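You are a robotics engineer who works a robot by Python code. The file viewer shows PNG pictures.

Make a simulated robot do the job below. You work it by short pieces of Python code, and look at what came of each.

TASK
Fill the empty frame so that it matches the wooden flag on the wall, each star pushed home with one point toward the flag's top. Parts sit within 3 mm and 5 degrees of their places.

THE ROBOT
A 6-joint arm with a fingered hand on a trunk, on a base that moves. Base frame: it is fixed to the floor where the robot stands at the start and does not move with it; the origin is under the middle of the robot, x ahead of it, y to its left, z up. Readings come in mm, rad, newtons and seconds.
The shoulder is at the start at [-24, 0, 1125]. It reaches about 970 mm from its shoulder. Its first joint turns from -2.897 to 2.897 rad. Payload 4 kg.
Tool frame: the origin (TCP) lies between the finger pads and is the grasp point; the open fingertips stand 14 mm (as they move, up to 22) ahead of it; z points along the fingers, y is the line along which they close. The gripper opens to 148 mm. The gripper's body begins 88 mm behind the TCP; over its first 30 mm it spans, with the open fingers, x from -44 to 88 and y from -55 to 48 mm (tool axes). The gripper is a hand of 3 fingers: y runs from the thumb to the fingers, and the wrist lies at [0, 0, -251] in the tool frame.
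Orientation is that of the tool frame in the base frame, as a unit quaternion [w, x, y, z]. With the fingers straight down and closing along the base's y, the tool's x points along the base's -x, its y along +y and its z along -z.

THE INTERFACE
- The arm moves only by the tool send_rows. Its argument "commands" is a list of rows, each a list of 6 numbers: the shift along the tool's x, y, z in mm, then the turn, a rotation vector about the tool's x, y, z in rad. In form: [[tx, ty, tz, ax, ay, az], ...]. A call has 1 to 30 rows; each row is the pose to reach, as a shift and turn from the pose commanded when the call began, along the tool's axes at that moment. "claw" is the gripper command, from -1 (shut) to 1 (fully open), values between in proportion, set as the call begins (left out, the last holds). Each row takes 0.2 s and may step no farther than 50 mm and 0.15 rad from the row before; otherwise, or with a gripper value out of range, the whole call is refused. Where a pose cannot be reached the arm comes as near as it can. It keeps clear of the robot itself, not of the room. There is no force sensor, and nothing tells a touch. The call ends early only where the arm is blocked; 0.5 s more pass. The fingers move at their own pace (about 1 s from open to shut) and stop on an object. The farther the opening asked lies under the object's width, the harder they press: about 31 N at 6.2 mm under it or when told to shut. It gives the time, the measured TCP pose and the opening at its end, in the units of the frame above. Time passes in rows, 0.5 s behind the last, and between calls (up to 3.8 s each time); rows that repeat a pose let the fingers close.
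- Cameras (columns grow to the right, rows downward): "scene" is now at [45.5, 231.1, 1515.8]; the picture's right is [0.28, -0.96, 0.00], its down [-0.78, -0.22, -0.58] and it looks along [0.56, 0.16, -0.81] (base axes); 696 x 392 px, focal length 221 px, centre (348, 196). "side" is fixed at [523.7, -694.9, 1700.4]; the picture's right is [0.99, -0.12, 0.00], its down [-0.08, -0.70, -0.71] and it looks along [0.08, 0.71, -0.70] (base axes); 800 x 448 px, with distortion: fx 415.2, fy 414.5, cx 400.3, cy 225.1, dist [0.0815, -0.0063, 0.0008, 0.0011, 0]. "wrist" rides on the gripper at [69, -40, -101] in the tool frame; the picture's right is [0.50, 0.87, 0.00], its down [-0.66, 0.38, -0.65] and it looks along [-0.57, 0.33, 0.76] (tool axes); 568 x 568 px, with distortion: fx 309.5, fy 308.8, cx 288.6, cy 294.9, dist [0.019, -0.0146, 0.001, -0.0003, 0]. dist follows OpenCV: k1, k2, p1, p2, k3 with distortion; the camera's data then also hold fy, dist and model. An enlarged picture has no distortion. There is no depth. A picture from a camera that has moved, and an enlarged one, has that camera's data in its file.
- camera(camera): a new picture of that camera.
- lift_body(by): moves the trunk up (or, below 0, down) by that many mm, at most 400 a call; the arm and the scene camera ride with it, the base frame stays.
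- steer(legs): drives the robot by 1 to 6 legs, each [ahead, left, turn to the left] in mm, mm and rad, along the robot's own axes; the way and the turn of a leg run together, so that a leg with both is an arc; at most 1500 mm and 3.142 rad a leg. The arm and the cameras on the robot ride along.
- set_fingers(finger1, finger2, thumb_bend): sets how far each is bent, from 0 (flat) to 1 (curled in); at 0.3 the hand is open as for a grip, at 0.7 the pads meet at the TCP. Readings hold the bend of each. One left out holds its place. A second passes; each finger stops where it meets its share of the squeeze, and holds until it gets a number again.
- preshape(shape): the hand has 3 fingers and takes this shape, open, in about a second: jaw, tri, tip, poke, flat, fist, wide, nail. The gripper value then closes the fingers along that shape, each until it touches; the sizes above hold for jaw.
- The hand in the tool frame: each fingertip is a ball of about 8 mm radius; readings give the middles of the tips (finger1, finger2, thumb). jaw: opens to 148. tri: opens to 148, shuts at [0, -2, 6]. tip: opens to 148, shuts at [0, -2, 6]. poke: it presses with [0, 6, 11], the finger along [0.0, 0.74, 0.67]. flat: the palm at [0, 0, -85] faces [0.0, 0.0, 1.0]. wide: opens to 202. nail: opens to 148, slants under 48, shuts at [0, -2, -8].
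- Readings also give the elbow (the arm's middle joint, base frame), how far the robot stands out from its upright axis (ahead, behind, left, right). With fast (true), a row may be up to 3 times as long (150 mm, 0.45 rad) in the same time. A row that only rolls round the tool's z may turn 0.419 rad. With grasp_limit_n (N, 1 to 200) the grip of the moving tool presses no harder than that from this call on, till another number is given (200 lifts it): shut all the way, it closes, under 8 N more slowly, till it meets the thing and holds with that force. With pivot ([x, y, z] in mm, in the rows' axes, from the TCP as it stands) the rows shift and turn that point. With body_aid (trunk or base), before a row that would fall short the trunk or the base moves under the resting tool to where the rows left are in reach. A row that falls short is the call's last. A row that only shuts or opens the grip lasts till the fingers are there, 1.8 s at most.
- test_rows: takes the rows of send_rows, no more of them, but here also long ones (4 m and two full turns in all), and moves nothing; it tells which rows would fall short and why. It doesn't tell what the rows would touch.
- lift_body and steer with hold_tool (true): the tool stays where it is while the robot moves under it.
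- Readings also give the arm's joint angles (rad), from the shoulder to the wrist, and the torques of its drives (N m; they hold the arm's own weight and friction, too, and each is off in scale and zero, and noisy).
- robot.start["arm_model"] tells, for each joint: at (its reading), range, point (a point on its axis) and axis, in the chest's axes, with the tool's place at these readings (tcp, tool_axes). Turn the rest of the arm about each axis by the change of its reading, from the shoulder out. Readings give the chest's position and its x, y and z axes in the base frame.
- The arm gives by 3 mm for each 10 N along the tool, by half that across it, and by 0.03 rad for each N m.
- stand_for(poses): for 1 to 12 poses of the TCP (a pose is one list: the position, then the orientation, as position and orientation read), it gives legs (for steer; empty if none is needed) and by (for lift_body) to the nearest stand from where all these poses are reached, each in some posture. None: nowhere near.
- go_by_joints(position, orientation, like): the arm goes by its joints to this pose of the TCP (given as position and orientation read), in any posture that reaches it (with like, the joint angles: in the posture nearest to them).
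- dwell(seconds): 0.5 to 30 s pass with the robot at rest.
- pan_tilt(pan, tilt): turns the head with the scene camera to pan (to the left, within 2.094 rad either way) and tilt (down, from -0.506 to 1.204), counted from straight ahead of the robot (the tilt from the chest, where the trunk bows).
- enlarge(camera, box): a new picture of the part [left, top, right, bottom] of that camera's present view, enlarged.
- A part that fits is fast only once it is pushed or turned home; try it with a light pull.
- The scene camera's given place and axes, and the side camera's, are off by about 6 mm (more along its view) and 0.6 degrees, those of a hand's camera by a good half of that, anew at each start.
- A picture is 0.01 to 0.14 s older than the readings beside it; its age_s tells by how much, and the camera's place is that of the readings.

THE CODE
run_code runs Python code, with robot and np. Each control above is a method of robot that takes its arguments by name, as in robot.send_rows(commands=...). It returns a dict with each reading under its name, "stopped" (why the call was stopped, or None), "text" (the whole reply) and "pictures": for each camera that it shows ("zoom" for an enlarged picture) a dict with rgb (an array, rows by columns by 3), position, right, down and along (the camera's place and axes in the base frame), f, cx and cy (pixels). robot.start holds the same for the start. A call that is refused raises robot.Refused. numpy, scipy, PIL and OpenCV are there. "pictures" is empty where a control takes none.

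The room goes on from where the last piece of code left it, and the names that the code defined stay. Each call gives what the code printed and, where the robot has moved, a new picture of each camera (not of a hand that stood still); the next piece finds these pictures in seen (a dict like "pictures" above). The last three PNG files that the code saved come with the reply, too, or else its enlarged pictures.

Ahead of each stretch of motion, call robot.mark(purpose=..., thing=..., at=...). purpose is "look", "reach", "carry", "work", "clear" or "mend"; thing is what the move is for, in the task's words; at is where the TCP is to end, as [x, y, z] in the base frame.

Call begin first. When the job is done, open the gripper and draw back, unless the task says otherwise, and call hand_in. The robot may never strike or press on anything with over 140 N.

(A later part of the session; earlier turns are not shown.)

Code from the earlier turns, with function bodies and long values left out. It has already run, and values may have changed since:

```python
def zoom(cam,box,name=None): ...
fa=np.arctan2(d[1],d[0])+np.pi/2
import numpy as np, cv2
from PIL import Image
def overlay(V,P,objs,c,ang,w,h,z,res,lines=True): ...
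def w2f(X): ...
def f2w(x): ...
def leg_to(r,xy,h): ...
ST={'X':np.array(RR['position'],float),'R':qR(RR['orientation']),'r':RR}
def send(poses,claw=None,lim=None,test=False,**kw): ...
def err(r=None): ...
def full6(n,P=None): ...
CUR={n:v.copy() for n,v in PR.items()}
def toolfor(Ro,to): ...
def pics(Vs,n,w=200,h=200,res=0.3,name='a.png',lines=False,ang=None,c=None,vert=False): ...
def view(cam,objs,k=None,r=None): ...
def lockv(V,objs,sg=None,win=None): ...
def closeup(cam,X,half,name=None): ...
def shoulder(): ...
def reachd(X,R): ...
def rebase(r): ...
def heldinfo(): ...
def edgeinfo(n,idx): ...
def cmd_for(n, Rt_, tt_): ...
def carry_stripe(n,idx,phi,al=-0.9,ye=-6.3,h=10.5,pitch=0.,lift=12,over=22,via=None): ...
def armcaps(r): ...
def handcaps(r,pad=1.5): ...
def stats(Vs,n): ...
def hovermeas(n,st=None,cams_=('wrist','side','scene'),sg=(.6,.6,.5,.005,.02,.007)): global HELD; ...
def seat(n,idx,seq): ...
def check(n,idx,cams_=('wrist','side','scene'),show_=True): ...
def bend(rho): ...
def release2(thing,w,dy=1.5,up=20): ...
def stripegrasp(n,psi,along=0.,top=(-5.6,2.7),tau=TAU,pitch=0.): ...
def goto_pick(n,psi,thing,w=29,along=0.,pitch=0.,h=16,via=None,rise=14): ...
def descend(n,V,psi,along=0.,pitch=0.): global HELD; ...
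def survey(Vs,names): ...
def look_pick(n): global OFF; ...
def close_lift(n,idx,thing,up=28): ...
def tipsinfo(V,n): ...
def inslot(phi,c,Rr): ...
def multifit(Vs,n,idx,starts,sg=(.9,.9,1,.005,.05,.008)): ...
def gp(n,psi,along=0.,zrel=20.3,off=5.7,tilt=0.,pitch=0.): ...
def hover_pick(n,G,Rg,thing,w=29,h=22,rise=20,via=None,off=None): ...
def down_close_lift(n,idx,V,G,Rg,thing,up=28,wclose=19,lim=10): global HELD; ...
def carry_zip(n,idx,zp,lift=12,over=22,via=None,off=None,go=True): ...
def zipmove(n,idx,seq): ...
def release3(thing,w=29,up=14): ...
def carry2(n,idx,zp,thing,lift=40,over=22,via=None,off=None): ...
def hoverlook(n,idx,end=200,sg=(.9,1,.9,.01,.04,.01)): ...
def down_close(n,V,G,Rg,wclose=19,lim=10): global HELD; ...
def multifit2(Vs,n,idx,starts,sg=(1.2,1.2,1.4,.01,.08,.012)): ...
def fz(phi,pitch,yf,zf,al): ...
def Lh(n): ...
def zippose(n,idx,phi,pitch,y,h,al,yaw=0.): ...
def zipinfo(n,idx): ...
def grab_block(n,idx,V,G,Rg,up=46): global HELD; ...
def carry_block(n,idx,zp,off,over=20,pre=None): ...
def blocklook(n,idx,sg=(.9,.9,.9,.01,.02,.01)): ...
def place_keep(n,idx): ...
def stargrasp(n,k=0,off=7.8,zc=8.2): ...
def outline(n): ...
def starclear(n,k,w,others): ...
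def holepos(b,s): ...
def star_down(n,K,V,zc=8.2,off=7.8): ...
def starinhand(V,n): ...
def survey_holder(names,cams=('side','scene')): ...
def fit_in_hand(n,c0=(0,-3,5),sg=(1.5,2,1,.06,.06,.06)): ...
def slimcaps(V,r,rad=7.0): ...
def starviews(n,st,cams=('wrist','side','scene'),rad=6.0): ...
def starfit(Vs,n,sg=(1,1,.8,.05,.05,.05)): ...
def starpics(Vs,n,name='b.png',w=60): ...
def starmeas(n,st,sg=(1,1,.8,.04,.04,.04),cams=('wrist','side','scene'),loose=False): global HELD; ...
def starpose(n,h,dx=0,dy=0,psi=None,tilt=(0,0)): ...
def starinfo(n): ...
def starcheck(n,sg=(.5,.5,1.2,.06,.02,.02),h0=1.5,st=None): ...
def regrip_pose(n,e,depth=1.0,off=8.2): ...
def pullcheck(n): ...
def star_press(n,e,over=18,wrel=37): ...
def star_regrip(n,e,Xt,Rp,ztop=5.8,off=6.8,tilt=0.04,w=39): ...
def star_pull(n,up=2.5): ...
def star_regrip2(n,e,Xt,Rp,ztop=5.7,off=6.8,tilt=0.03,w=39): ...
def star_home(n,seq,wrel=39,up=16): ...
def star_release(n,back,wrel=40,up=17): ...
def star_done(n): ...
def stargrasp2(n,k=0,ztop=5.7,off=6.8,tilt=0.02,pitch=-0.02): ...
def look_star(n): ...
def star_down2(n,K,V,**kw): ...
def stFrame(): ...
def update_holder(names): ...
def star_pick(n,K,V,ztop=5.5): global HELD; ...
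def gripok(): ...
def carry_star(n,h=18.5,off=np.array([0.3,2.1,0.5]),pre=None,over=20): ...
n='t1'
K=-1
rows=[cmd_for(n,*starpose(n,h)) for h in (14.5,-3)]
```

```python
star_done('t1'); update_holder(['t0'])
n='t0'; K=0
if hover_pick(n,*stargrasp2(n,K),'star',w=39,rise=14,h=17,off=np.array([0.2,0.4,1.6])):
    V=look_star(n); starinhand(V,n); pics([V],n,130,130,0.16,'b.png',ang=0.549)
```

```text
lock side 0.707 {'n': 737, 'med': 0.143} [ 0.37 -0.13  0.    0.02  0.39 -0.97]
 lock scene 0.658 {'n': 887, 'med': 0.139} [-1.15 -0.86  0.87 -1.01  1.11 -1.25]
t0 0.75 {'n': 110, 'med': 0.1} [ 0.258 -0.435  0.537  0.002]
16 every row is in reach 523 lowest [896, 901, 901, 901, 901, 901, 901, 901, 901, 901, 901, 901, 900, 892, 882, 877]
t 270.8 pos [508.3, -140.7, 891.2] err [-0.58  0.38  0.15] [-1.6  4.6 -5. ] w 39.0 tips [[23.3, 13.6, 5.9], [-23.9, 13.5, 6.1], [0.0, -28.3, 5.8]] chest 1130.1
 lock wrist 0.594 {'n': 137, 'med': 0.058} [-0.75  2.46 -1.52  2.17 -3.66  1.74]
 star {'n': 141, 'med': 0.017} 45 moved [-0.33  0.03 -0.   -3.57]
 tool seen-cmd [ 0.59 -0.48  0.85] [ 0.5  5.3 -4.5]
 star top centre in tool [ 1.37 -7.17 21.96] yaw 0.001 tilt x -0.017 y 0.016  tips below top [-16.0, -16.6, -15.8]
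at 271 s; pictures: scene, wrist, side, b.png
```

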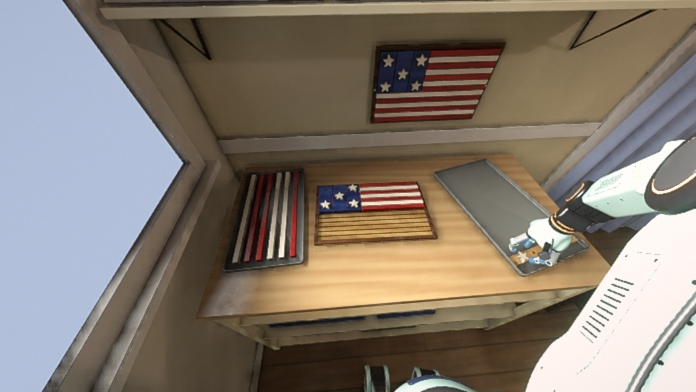

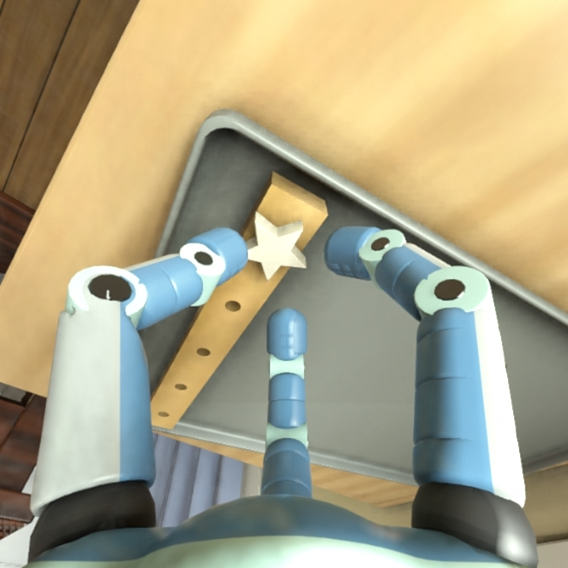

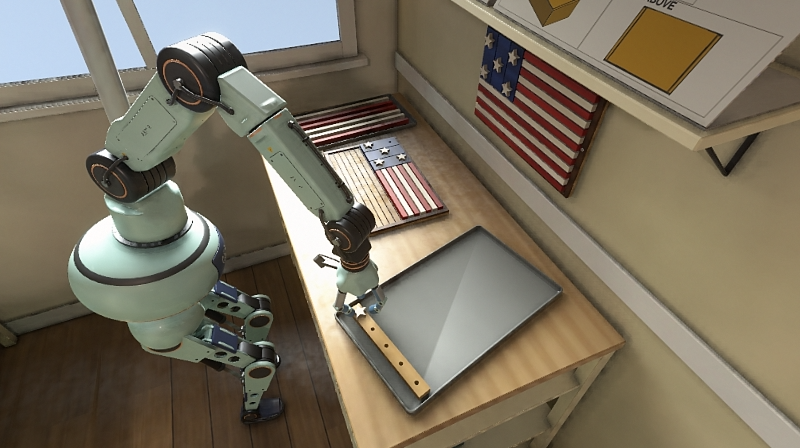

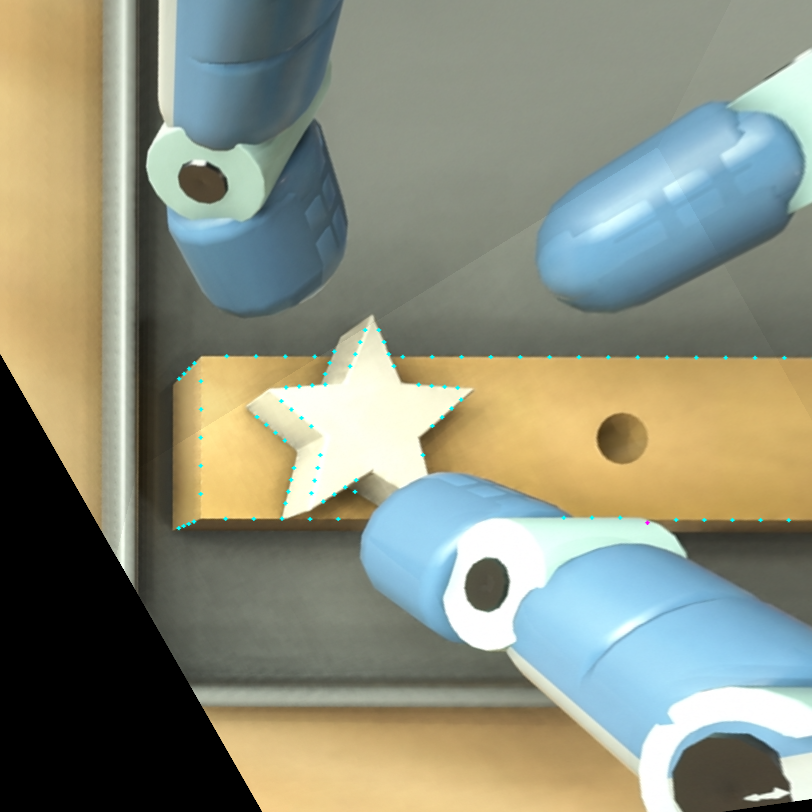

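```python
Vs=star_pick(n,K,V)
if Vs and gripok():
    r=ST['r']; bx,by,bh=r['robot x, y, heading']; bf=w2f([bx,by,851.5]); sh=w2f(shoulder()); print(bf,sh,r['stands out'])
    tgt=f2w([bf[0]+(-112-sh[0]),-575,0]); leg=leg_to(r,tgt,bh); print(leg)
    r=robot.steer(legs=[leg]); print(r['stopped']); rebase(r); err(); print(r['robot x, y, heading'],w2f(shoulder()),w2f(ST['X']))
    Vs=starmeas(n,stFrame(),sg=(1,1,.8,.05,.05,.05))
```

```text
t 271.8 pos [507.7, -140.3, 875.6] err [-0.48 -0.11  1.  ] [ 2.7 -1.4 -2.3] w 39.0 tips [[23.3, 13.6, 5.9], [-23.9, 13.5, 6.1], [0.0, -28.3, 5.8]] chest 1130.1
 lock wrist 0.582 {'n': 139, 'med': 0.016} [-1.31  0.1  -0.    0.34 -0.26  0.23]
 star {'n': 140, 'med': 0.019} 51 moved [ 0.05 -0.04 -0.    0.54]
 tool seen-cmd [ 1.02 -0.27  1.18] [ 2.7 -0.8 -3.6]
 star top centre in tool [-0.02 -7.29  5.79] yaw 0.002 tilt x -0.020 y 0.025  tips below top [0.1, -0.7, 0.5]
t 273.1 pos [508.0, -140.3, 876.3] err [-0.18 -0.11  1.7 ] [ 2.7 -1.4 -2.3] w 17.5 tips [[13.5, 8.8, 8.1], [-12.2, 7.5, 6.8], [-0.1, -21.4, 5.7]] chest 1130.1
[0.64, 0.66, 0.63]
t 274.3 pos [508.1, -139.5, 904.5] err [-0.08  0.69  1.9 ] [ 2.7 -1.4 -2.3] w 17.8 tips [[13.8, 8.9, 7.8], [-10.7, 6.8, 5.8], [-0.2, -22.0, 6.9]] chest 1130.1
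[0.65, 0.67, 0.64]
 lock wrist 0.497 {'n': 89, 'med': 0.011} [-0.74  0.08 -1.05  0.41 -0.92  1.11]
 lock side 0.78 {'n': 58, 'med': 0.045} [-0.01  0.52 -0.33 -0.27  0.01  0.01]
 lock scene 0.678 {'n': 23, 'med': 0.071} [ 0.57 -0.37  0.46  0.19  0.57  1.92]
 tool seen-cmd [-0.2  -0.7   2.18] [ 0.8 -1.6 -3.5]
 fit t0 0.568 0.098 [39, 36, 35] sd [0.07 0.06 0.06 3.04 7.21 5.48]
 star top centre in tool [ 0.77 -5.33  6.12] yaw -0.030 tilt x 0.028 y 0.038  tips below top [0.8, -0.5, 1.4]
[  86.428 -573.043   -0.012] [  85.198 -598.61   274.625] [446.0, 278.0, 330.0, 381.0]
[-23.496086938382515, 195.80314686216613, 0.0]
None
t 276.8 pos [452.7, 49.4, 903.6] err [0. 0. 0.] [0. 0. 0.] w 17.8 tips [[13.8, 8.9, 7.8], [-10.7, 6.8, 5.8], [-0.2, -22.0, 6.9]] chest 1129.6
[11.4, 306.6, 0.163] [-110.972 -600.584  274.119] [ 255.693 -221.114   52.088]
 lock wrist 0.673 {'n': 115, 'med': 0.064} [ 1.3  -0.16 -0.43 -1.64 -0.72  0.86]
 lock side 0.742 {'n': 1321, 'med': 0.155} [ 0.36 -0.11 -0.    0.26  0.31 -1.21]
 lock scene 0.699 {'n': 1420, 'med': 0.139} [-1.2  -0.01  1.4  -0.38  0.67 -1.23]
 tool seen-cmd [1.9  0.02 0.37] [-0.3 -0.7 -1.5]
 fit t0 0.551 0.144 [38, 31, 34] sd [0.09 0.07 0.07 3.49 7.26 6.31]
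 star top centre in tool [ 0.93 -5.5   5.76] yaw -0.026 tilt x 0.020 y 0.033  tips below top [1.3, -0.1, 1.7]
at 277 s; pictures: scene, wrist, side, b.png
```

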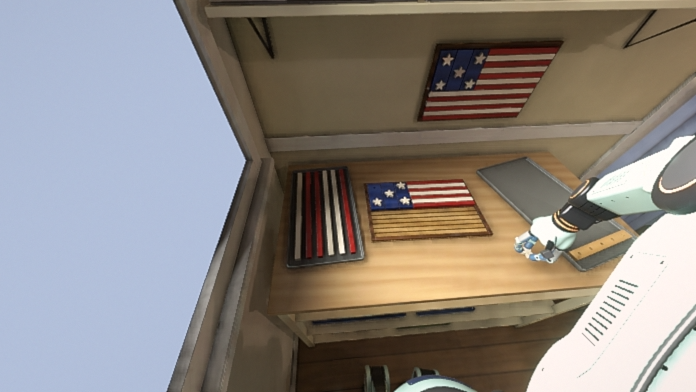

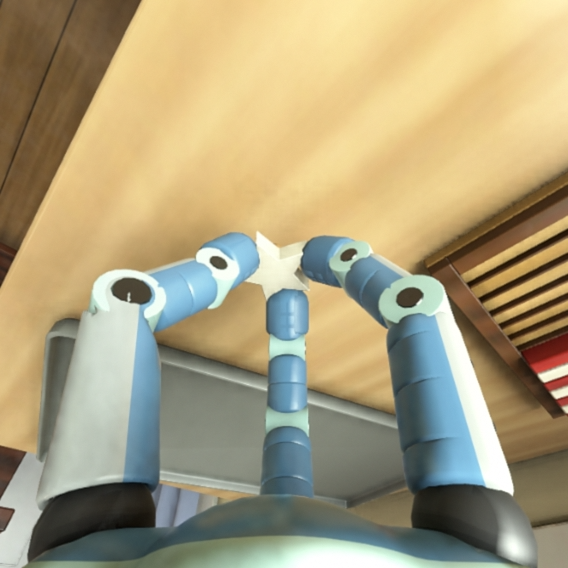

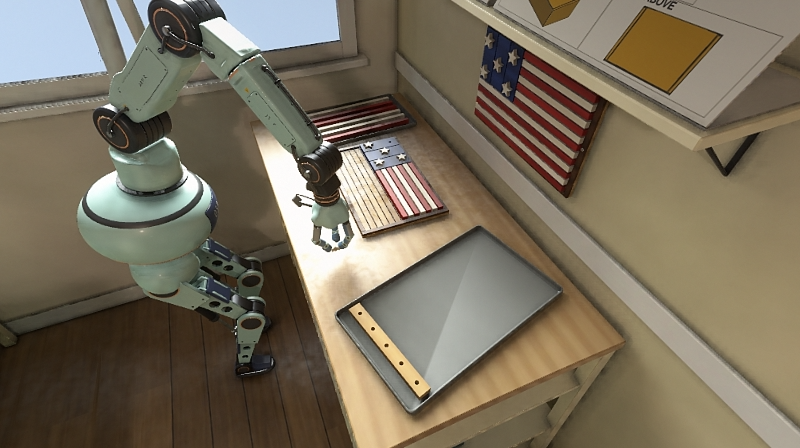

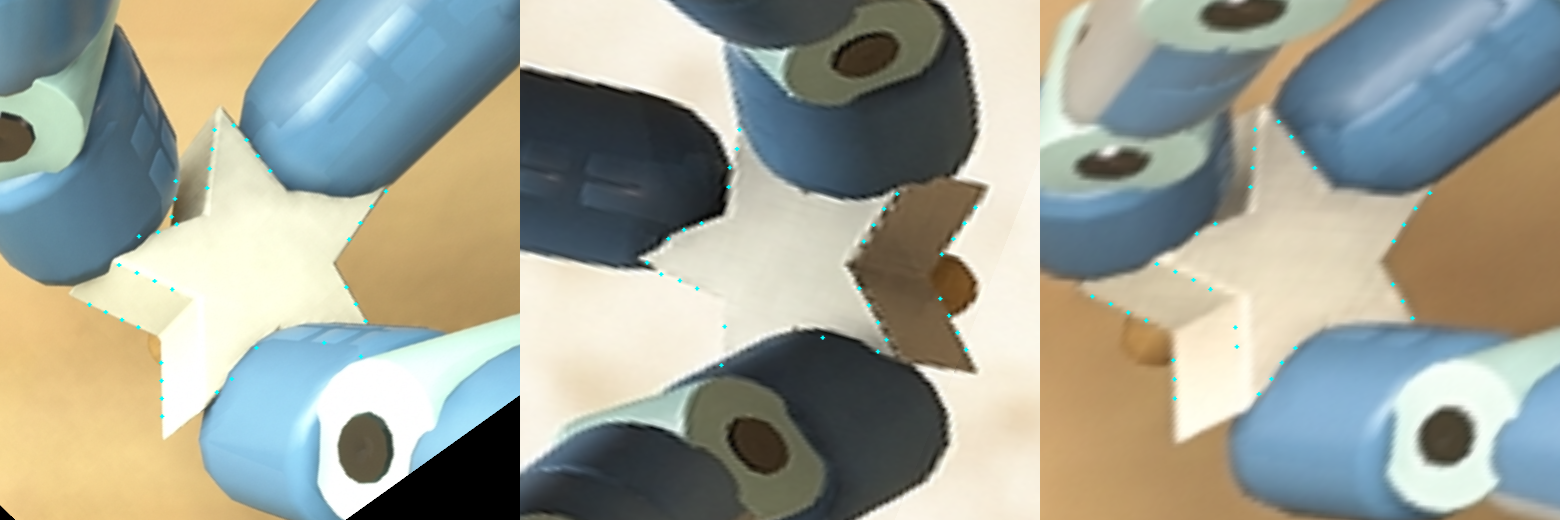

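```python
PSI=-1.2985
if gripok() and carry_star(n,off=np.array([1.0,1.8,0.3])):
    Vs=starmeas(n,stFrame(),sg=(1,1,.8,.05,.05,.05)); starinfo(n)
closeup('side',CUR[n][:3],14,'a.png')
```

```text
16 every row is in reach 696 [-171.3  100.9   51.4]
t 280.3 pos [646.2, 548.6, 903.1] err [-1.74  1.3   0.2 ] [-4.3 -2.1  0.7] w 17.7 tips [[13.8, 8.9, 7.8], [-10.7, 6.8, 5.8], [-0.2, -22.0, 6.9]] chest 1129.3
 lock wrist 0.49 {'n': 475, 'med': 0.087} [-0.29 -1.67 -1.24 -0.99  1.33 -0.  ]
 lock side 0.727 {'n': 1385, 'med': 0.151} [ 0.33 -0.12 -0.03  0.28  0.33 -1.21]
 lock scene 0.609 {'n': 597, 'med': 0.126} [-0.83 -0.66  0.67 -1.12  0.2  -0.9 ]
 tool seen-cmd [0.43 2.47 0.21] [-4.2 -2.1  1.2]
 fit t0 0.574 0.089 [35, 29, 26] sd [0.09 0.07 0.07 3.73 6.79 6.89]
 star top centre in tool [ 0.74 -5.46  5.9 ] yaw -0.032 tilt x 0.009 y 0.036  tips below top [1.3, -0.4, 1.6]
 star base [-0.64 -0.33 18.26] lean [0.006 0.002] yaw -0.004  peg centre at 9 mm [-0.69 -0.35  9.26]
at 280 s; pictures: scene, wrist, side, b.png, a.png
```

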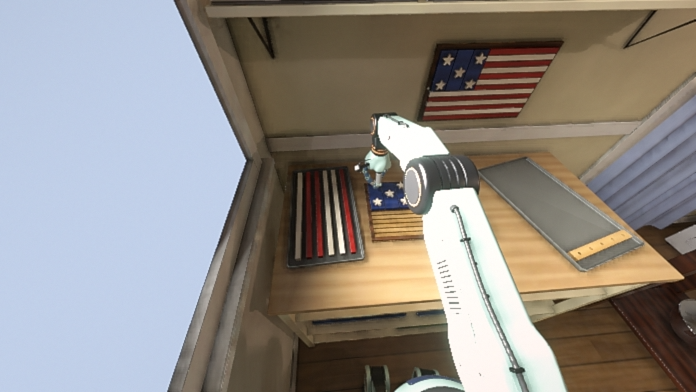

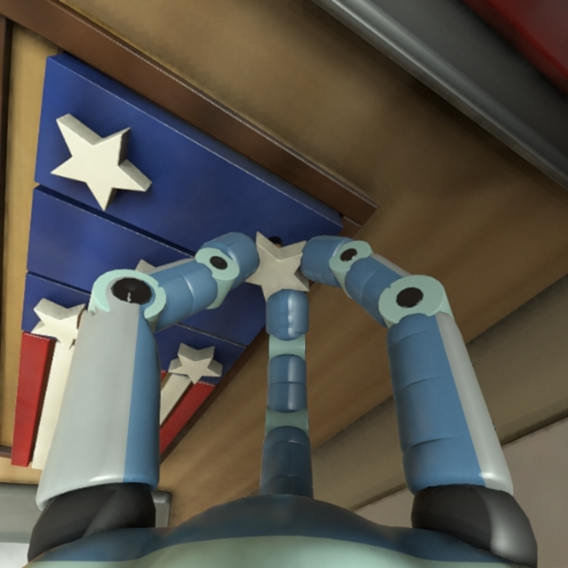

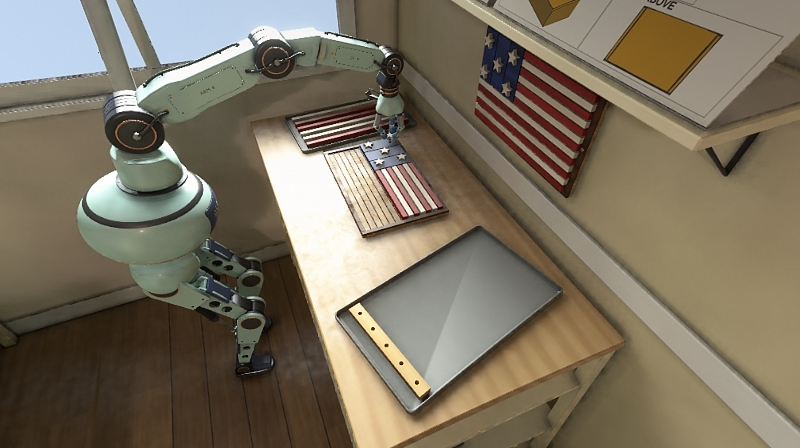

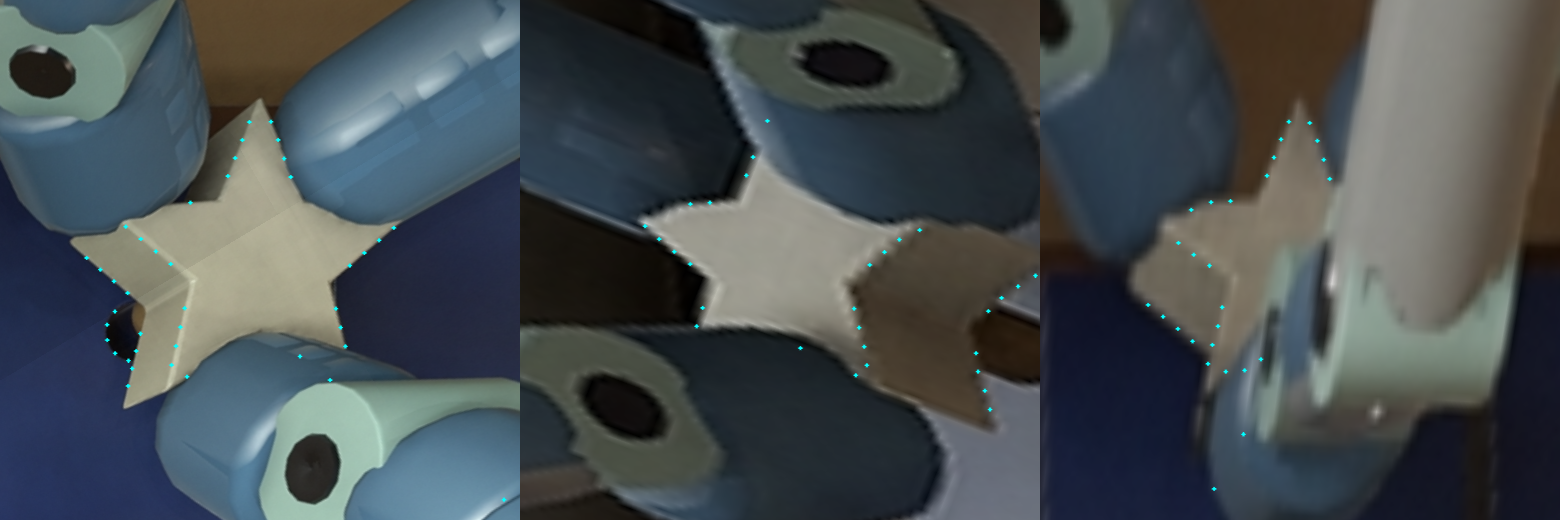

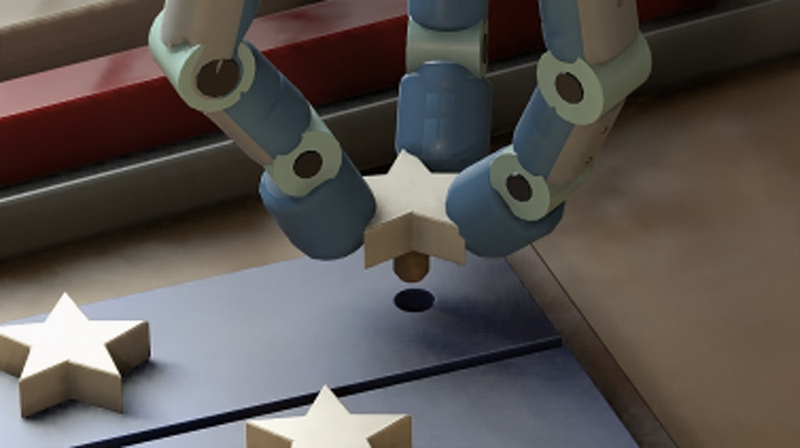

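```python
import inspect
star_home(n,(14,9,4,0,-3.5))
Vs=starcheck(n,h0=0.3); c,u,ya=starinfo(n)
```

```text
t 281.8 pos [650.2, 547.0, 884.0] err [1.82 0.12 2.83] [ 5.3  0.7 -3.6] w 17.6 tips [[14.4, 7.1, 8.3], [-10.7, 6.8, 5.8], [-0.4, -22.1, 6.1]] chest 1129.4
[0.85, -15.92, 0.11, -3.84, -0.62, 0.21, 0.07]
 lock wrist 0.523 {'n': 415, 'med': 0.097} [-0.67 -1.   -1.42 -0.52  2.91  0.79]
 lock side 0.72 {'n': 1375, 'med': 0.152} [ 0.39 -0.12 -0.02  0.26  0.3  -1.41]
 lock scene 0.597 {'n': 566, 'med': 0.126} [-0.52  0.75  1.45  0.42 -0.05 -1.16]
 tool seen-cmd [1.46 2.44 4.01] [ 7.  -2.1 -1.6]
 fit t0 0.649 0.082 [29, 22, 21] sd [0.09 0.08 0.08 3.99 6.95 7.38]
 star base [0.45 0.55 0.68] lean [0.004 0.023] yaw 0.004  peg centre at 9 mm [ 0.41  0.35 -8.31]
 star top centre in tool [ 0.5  -5.68  5.51] yaw -0.026 tilt x 0.015 y 0.062  tips below top [1.8, -0.3, 1.6]
 star base [0.45 0.55 0.68] lean [0.004 0.023] yaw 0.004  peg centre at 9 mm [ 0.41  0.35 -8.31]
at 282 s; pictures: scene, wrist, side, b.png
```

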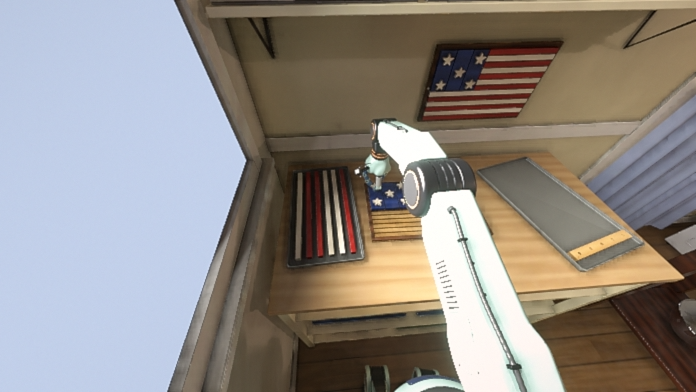

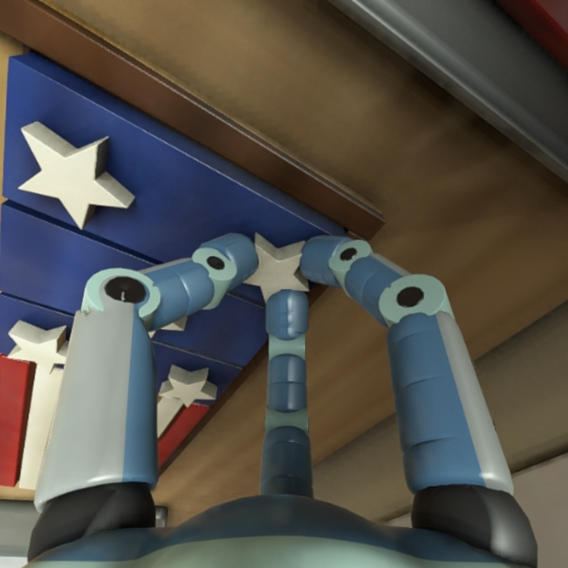

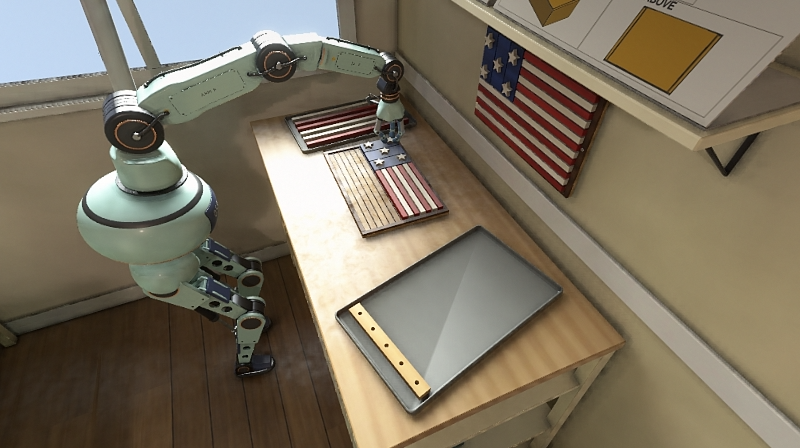

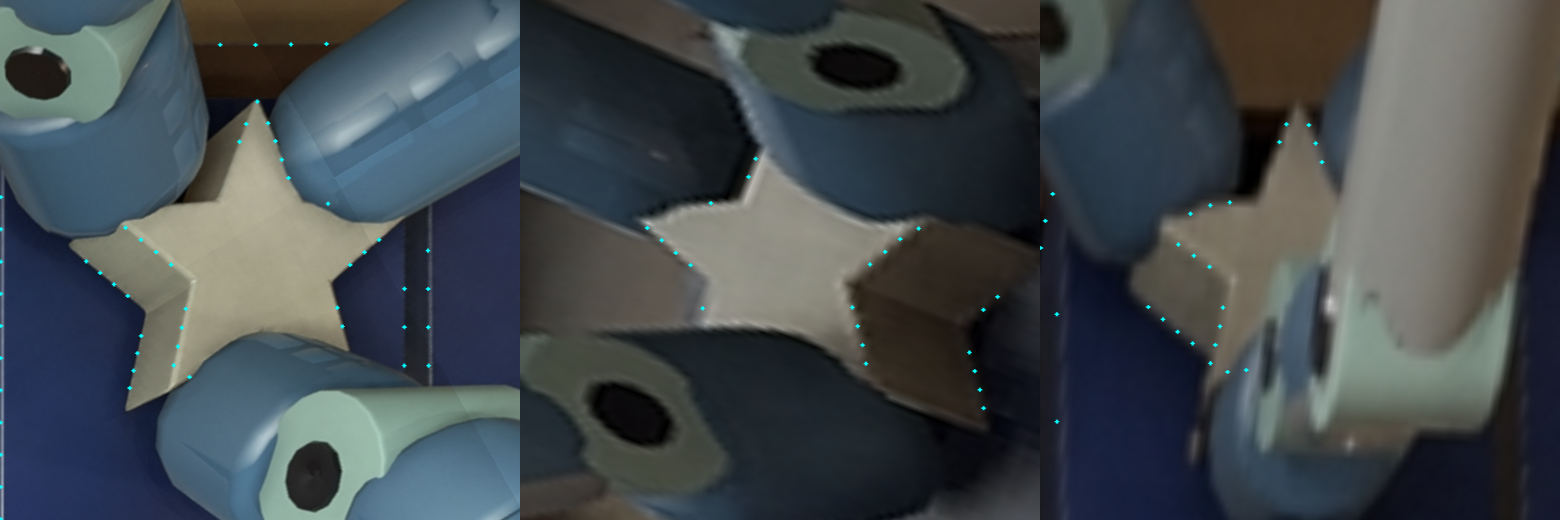

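```python
star_release(n,3.8)
Vs=starcheck(n,h0=0.3); c,u,ya=starinfo(n)
```

```text
t 283.1 pos [649.1, 547.0, 901.7] err [ 0.72  0.12 -0.27] [-0.2 -0.1 -4.8] w 39.3 tips [[24.9, 13.6, 6.1], [-25.2, 14.7, 4.8], [0.2, -27.4, 6.0]] chest 1129.3
 lock wrist 0.53 {'n': 488, 'med': 0.098} [ 0.61 -1.01 -2.2  -0.31  2.17 -0.71]
 lock side 0.722 {'n': 1378, 'med': 0.152} [ 0.38 -0.11 -0.03  0.26  0.31 -1.39]
 lock scene 0.605 {'n': 596, 'med': 0.117} [-1.16 -0.4   0.74 -1.07  0.63 -1.79]
 tool seen-cmd [ 0.62  1.85 -0.2 ] [ 2.5 -1.  -1.8]
 fit t0 0.754 0.081 [50, 45, 28] sd [0.06 0.06 0.06 2.72 5.49 5.48]
 star base [ 0.39 -0.08  0.36] lean [-0.006 -0.004] yaw -0.001  peg centre at 9 mm [ 0.44 -0.04 -8.64]
 star top centre in tool [ 0.75 -6.2  22.43] yaw -0.030 tilt x 0.022 y 0.032  tips below top [-17.5, -17.7, -15.7]
 star base [ 0.39 -0.08  0.36] lean [-0.006 -0.004] yaw -0.001  peg centre at 9 mm [ 0.44 -0.04 -8.64]
at 283 s; pictures: scene, wrist, side, b.png
```

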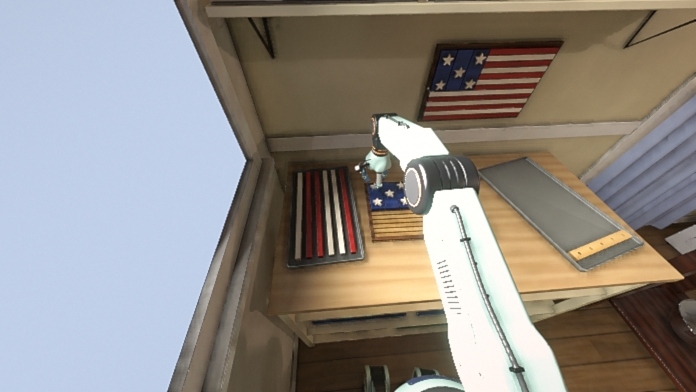

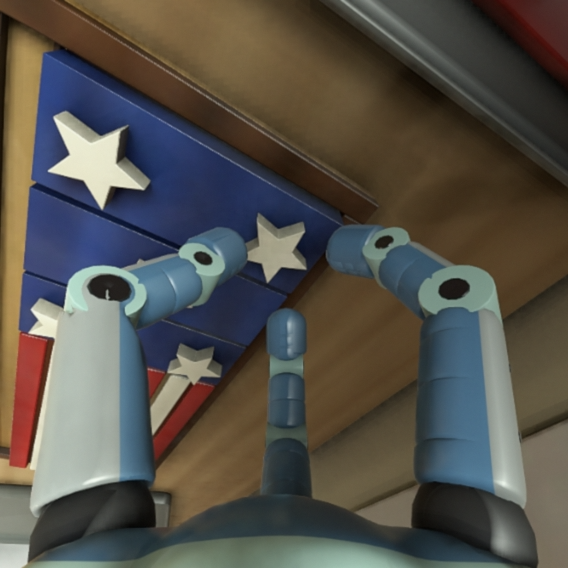

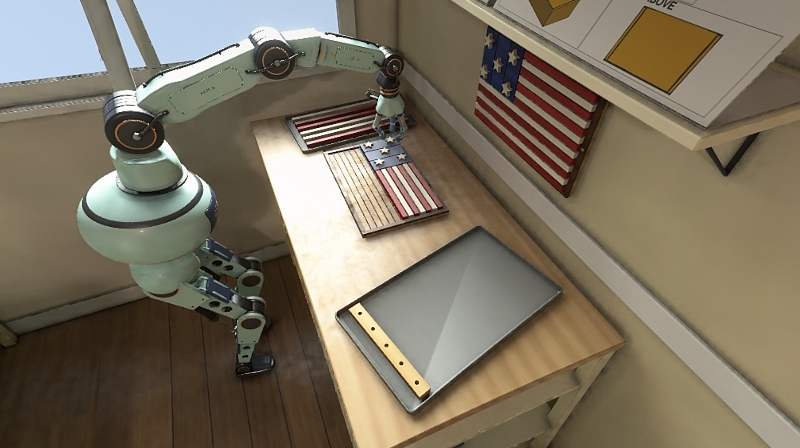

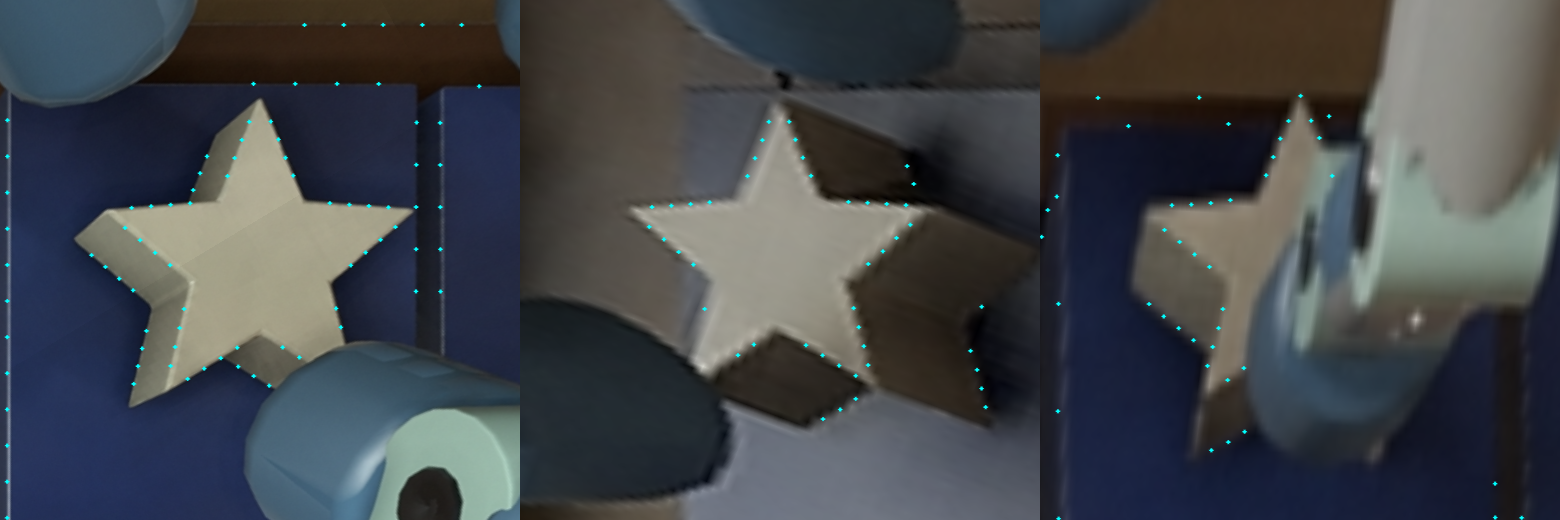

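```python
star_done('t0')
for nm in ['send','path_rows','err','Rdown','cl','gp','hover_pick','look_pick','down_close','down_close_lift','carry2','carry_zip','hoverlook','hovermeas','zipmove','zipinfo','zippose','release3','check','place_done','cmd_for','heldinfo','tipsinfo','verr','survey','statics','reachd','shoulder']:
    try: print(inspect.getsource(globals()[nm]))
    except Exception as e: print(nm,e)
```

```text
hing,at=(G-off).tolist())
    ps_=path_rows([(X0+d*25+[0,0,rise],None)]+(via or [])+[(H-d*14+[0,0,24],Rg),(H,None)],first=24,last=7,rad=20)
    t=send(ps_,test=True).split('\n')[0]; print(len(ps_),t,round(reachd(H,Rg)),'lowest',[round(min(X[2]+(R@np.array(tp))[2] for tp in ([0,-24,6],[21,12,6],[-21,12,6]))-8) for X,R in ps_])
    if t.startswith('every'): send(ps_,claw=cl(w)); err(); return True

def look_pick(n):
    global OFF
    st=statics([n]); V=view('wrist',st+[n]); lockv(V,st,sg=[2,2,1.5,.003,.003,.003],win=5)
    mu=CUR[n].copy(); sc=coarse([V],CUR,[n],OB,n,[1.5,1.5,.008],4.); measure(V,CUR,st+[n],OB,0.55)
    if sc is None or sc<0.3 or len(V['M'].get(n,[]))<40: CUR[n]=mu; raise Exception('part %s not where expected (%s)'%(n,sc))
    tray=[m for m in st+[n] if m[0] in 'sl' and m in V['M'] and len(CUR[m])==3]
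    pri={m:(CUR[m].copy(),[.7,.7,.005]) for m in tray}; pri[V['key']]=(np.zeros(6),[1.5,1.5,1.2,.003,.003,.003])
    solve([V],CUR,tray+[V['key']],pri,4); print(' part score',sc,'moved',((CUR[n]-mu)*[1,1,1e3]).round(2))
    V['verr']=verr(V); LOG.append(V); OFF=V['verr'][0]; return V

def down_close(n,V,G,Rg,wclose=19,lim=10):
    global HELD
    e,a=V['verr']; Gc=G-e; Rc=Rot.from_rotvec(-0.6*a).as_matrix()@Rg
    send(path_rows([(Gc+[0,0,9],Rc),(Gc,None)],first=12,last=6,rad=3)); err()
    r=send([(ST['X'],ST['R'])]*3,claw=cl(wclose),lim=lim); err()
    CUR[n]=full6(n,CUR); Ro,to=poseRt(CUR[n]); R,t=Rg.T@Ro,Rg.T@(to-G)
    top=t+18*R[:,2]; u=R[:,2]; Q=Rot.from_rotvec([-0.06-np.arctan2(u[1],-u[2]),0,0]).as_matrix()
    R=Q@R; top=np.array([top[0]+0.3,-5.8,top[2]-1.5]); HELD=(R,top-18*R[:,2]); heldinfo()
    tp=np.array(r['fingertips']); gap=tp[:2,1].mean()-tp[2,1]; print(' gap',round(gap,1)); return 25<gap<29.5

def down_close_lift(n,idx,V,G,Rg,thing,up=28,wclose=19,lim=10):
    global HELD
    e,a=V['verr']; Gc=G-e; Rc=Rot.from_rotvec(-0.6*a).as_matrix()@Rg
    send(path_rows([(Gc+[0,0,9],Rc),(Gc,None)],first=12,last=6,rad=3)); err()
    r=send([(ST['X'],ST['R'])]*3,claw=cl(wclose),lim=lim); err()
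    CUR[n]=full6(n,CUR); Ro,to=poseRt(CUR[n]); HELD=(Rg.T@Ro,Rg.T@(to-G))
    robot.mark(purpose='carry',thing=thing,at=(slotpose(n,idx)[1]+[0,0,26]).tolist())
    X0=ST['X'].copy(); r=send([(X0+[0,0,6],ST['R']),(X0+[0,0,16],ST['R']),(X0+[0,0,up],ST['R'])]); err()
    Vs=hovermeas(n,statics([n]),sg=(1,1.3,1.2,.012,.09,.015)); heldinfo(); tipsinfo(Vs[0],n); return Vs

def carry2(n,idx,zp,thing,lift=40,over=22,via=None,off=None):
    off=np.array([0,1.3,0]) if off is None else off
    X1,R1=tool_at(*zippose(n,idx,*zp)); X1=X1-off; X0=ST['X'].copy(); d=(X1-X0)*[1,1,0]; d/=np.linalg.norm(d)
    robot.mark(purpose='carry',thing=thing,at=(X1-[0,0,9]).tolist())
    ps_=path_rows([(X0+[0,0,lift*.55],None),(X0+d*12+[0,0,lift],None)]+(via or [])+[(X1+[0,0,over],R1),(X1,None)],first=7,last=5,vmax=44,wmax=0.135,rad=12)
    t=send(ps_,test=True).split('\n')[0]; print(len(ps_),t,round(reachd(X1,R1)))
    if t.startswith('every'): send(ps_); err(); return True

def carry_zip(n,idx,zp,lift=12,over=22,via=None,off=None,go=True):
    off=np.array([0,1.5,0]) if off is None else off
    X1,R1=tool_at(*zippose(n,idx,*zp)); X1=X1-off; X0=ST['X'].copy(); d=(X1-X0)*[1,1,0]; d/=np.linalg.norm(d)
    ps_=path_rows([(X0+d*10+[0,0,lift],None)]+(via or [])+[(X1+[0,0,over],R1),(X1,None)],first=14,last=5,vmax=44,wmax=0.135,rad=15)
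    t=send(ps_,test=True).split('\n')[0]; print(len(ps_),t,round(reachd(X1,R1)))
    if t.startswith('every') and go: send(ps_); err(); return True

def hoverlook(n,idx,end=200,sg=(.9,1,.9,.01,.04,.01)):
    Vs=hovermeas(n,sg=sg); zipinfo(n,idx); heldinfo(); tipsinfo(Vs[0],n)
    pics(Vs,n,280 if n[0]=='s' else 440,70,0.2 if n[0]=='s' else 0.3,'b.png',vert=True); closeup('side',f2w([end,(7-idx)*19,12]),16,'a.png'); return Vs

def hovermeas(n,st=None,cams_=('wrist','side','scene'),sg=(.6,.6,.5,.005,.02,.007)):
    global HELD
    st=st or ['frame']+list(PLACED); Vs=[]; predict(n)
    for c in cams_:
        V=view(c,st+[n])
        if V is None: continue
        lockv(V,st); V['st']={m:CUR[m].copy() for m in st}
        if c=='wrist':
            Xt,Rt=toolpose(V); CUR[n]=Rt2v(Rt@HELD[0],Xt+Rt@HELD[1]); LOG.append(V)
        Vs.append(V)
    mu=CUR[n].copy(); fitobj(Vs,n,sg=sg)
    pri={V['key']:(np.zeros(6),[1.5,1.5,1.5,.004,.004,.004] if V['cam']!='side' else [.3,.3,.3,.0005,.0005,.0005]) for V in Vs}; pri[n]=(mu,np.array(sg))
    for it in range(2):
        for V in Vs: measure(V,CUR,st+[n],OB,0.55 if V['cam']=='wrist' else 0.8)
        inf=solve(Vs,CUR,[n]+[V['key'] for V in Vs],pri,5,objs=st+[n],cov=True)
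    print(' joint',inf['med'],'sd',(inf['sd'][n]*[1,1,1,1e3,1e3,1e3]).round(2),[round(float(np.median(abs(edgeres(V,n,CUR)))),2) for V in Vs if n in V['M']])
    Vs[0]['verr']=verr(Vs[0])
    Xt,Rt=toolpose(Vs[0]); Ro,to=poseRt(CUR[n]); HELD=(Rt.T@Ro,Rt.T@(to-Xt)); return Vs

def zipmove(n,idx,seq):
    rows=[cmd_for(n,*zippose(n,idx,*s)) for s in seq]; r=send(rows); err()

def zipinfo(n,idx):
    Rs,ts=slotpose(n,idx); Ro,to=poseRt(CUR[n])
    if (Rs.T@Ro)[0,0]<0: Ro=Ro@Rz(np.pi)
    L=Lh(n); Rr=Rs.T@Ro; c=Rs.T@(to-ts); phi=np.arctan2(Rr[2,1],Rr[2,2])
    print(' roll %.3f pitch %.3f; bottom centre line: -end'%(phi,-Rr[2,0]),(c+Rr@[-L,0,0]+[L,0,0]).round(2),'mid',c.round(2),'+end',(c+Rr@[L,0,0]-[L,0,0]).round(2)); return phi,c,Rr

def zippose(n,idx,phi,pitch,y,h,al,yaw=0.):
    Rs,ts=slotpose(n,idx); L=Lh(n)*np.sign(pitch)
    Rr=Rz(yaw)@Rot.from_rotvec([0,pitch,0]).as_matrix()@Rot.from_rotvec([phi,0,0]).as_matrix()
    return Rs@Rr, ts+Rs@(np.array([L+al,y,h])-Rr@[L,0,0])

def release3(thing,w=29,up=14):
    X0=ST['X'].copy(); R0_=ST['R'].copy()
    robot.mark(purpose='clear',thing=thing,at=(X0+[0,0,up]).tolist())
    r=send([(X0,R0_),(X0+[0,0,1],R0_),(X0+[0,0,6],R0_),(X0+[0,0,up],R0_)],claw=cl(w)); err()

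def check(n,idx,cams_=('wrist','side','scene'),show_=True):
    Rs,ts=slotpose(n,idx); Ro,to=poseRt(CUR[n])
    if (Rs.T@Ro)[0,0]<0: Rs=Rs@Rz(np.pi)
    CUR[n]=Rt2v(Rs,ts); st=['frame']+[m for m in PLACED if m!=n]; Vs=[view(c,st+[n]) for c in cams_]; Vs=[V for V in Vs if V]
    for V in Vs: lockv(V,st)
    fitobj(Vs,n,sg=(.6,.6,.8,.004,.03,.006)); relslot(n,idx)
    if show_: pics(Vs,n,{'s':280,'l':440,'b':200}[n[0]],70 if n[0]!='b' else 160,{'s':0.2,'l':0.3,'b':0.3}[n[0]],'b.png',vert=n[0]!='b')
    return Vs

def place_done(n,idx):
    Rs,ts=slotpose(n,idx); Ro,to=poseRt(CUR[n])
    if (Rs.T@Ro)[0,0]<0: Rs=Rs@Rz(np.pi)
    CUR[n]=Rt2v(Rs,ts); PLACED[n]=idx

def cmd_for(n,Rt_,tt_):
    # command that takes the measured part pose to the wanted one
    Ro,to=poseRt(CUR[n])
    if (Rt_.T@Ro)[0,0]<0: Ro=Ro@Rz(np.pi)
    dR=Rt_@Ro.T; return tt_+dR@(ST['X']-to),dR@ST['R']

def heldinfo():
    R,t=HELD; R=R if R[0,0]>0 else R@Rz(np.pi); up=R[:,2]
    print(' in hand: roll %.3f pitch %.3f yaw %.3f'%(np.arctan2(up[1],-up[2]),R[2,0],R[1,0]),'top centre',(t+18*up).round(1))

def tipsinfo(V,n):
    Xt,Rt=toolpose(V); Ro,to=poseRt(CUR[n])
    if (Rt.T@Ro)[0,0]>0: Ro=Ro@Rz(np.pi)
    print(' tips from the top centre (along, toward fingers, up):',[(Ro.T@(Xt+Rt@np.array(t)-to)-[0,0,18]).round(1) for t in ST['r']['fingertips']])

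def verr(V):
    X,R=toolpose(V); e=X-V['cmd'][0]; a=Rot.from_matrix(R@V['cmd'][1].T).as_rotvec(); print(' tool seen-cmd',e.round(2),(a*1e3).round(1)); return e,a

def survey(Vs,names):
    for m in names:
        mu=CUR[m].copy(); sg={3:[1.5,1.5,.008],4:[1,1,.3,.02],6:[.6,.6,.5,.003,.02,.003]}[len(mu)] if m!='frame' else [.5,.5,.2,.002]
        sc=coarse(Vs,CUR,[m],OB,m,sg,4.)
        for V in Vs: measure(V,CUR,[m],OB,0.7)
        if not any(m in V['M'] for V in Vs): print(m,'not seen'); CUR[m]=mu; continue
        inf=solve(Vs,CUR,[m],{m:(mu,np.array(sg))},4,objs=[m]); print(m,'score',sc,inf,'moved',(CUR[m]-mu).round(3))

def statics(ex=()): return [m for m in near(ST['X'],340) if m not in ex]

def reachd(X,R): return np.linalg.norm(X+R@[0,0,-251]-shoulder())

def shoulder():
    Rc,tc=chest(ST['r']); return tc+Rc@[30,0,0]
at 283 s; pictures: none, as the robot has not moved
```

```python
L6=['l%d'%i for i in range(6)]
Vs=[view(c,stFrame()+L6) for c in ('side','scene')]
for V in Vs: lockv(V,stFrame())
survey(Vs,L6)
for m in L6: print(m,w2f(full6(m,CUR)[:3]).round(1),round(CUR[m][2],4))
ims=[overlay(V,CUR,[m for m in V['M']],CUR['l3'][:2],fa,460,560,CUR['zt'][1]+18,0.7,False) for V in Vs]
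Image.fromarray(np.hstack(ims)).save('b.png')
zoom('scene',[220,120,400,300],'a.png');
```

```text
lock side 0.719 {'n': 1413, 'med': 0.145} [ 0.43 -0.11 -0.07  0.31  0.23 -1.52]
 lock scene 0.637 {'n': 632, 'med': 0.124} [-1.32 -0.13  1.   -0.68  0.87 -1.4 ]
l0 score 0.604 {'n': 188, 'med': 0.306} moved [-0.018 -0.134  0.002]
l1 score 0.51 {'n': 161, 'med': 0.269} moved [ 0.102 -0.813  0.001]
l2 score 0.571 {'n': 140, 'med': 0.214} moved [ 0.159 -0.7    0.001]
l3 score 0.7 {'n': 169, 'med': 0.43} moved [ 0.376 -0.664  0.   ]
l4 score 0.744 {'n': 176, 'med': 0.327} moved [ 0.273 -0.438  0.002]
l5 score 0.582 {'n': 162, 'med': 0.271} moved [0.201 0.017 0.001]
l0 [-472.4   11.5   -6.7] 0.3371
l1 [-436.5   14.    -6.7] 0.338
l2 [-400.5   16.4   -6.7] 0.3377
l3 [-364.4   18.6   -6.7] 0.3374
l4 [-328.7   20.9   -6.7] 0.3384
l5 [-292.7   23.5   -6.7] 0.3374
at 283 s; pictures: b.png, a.png
```

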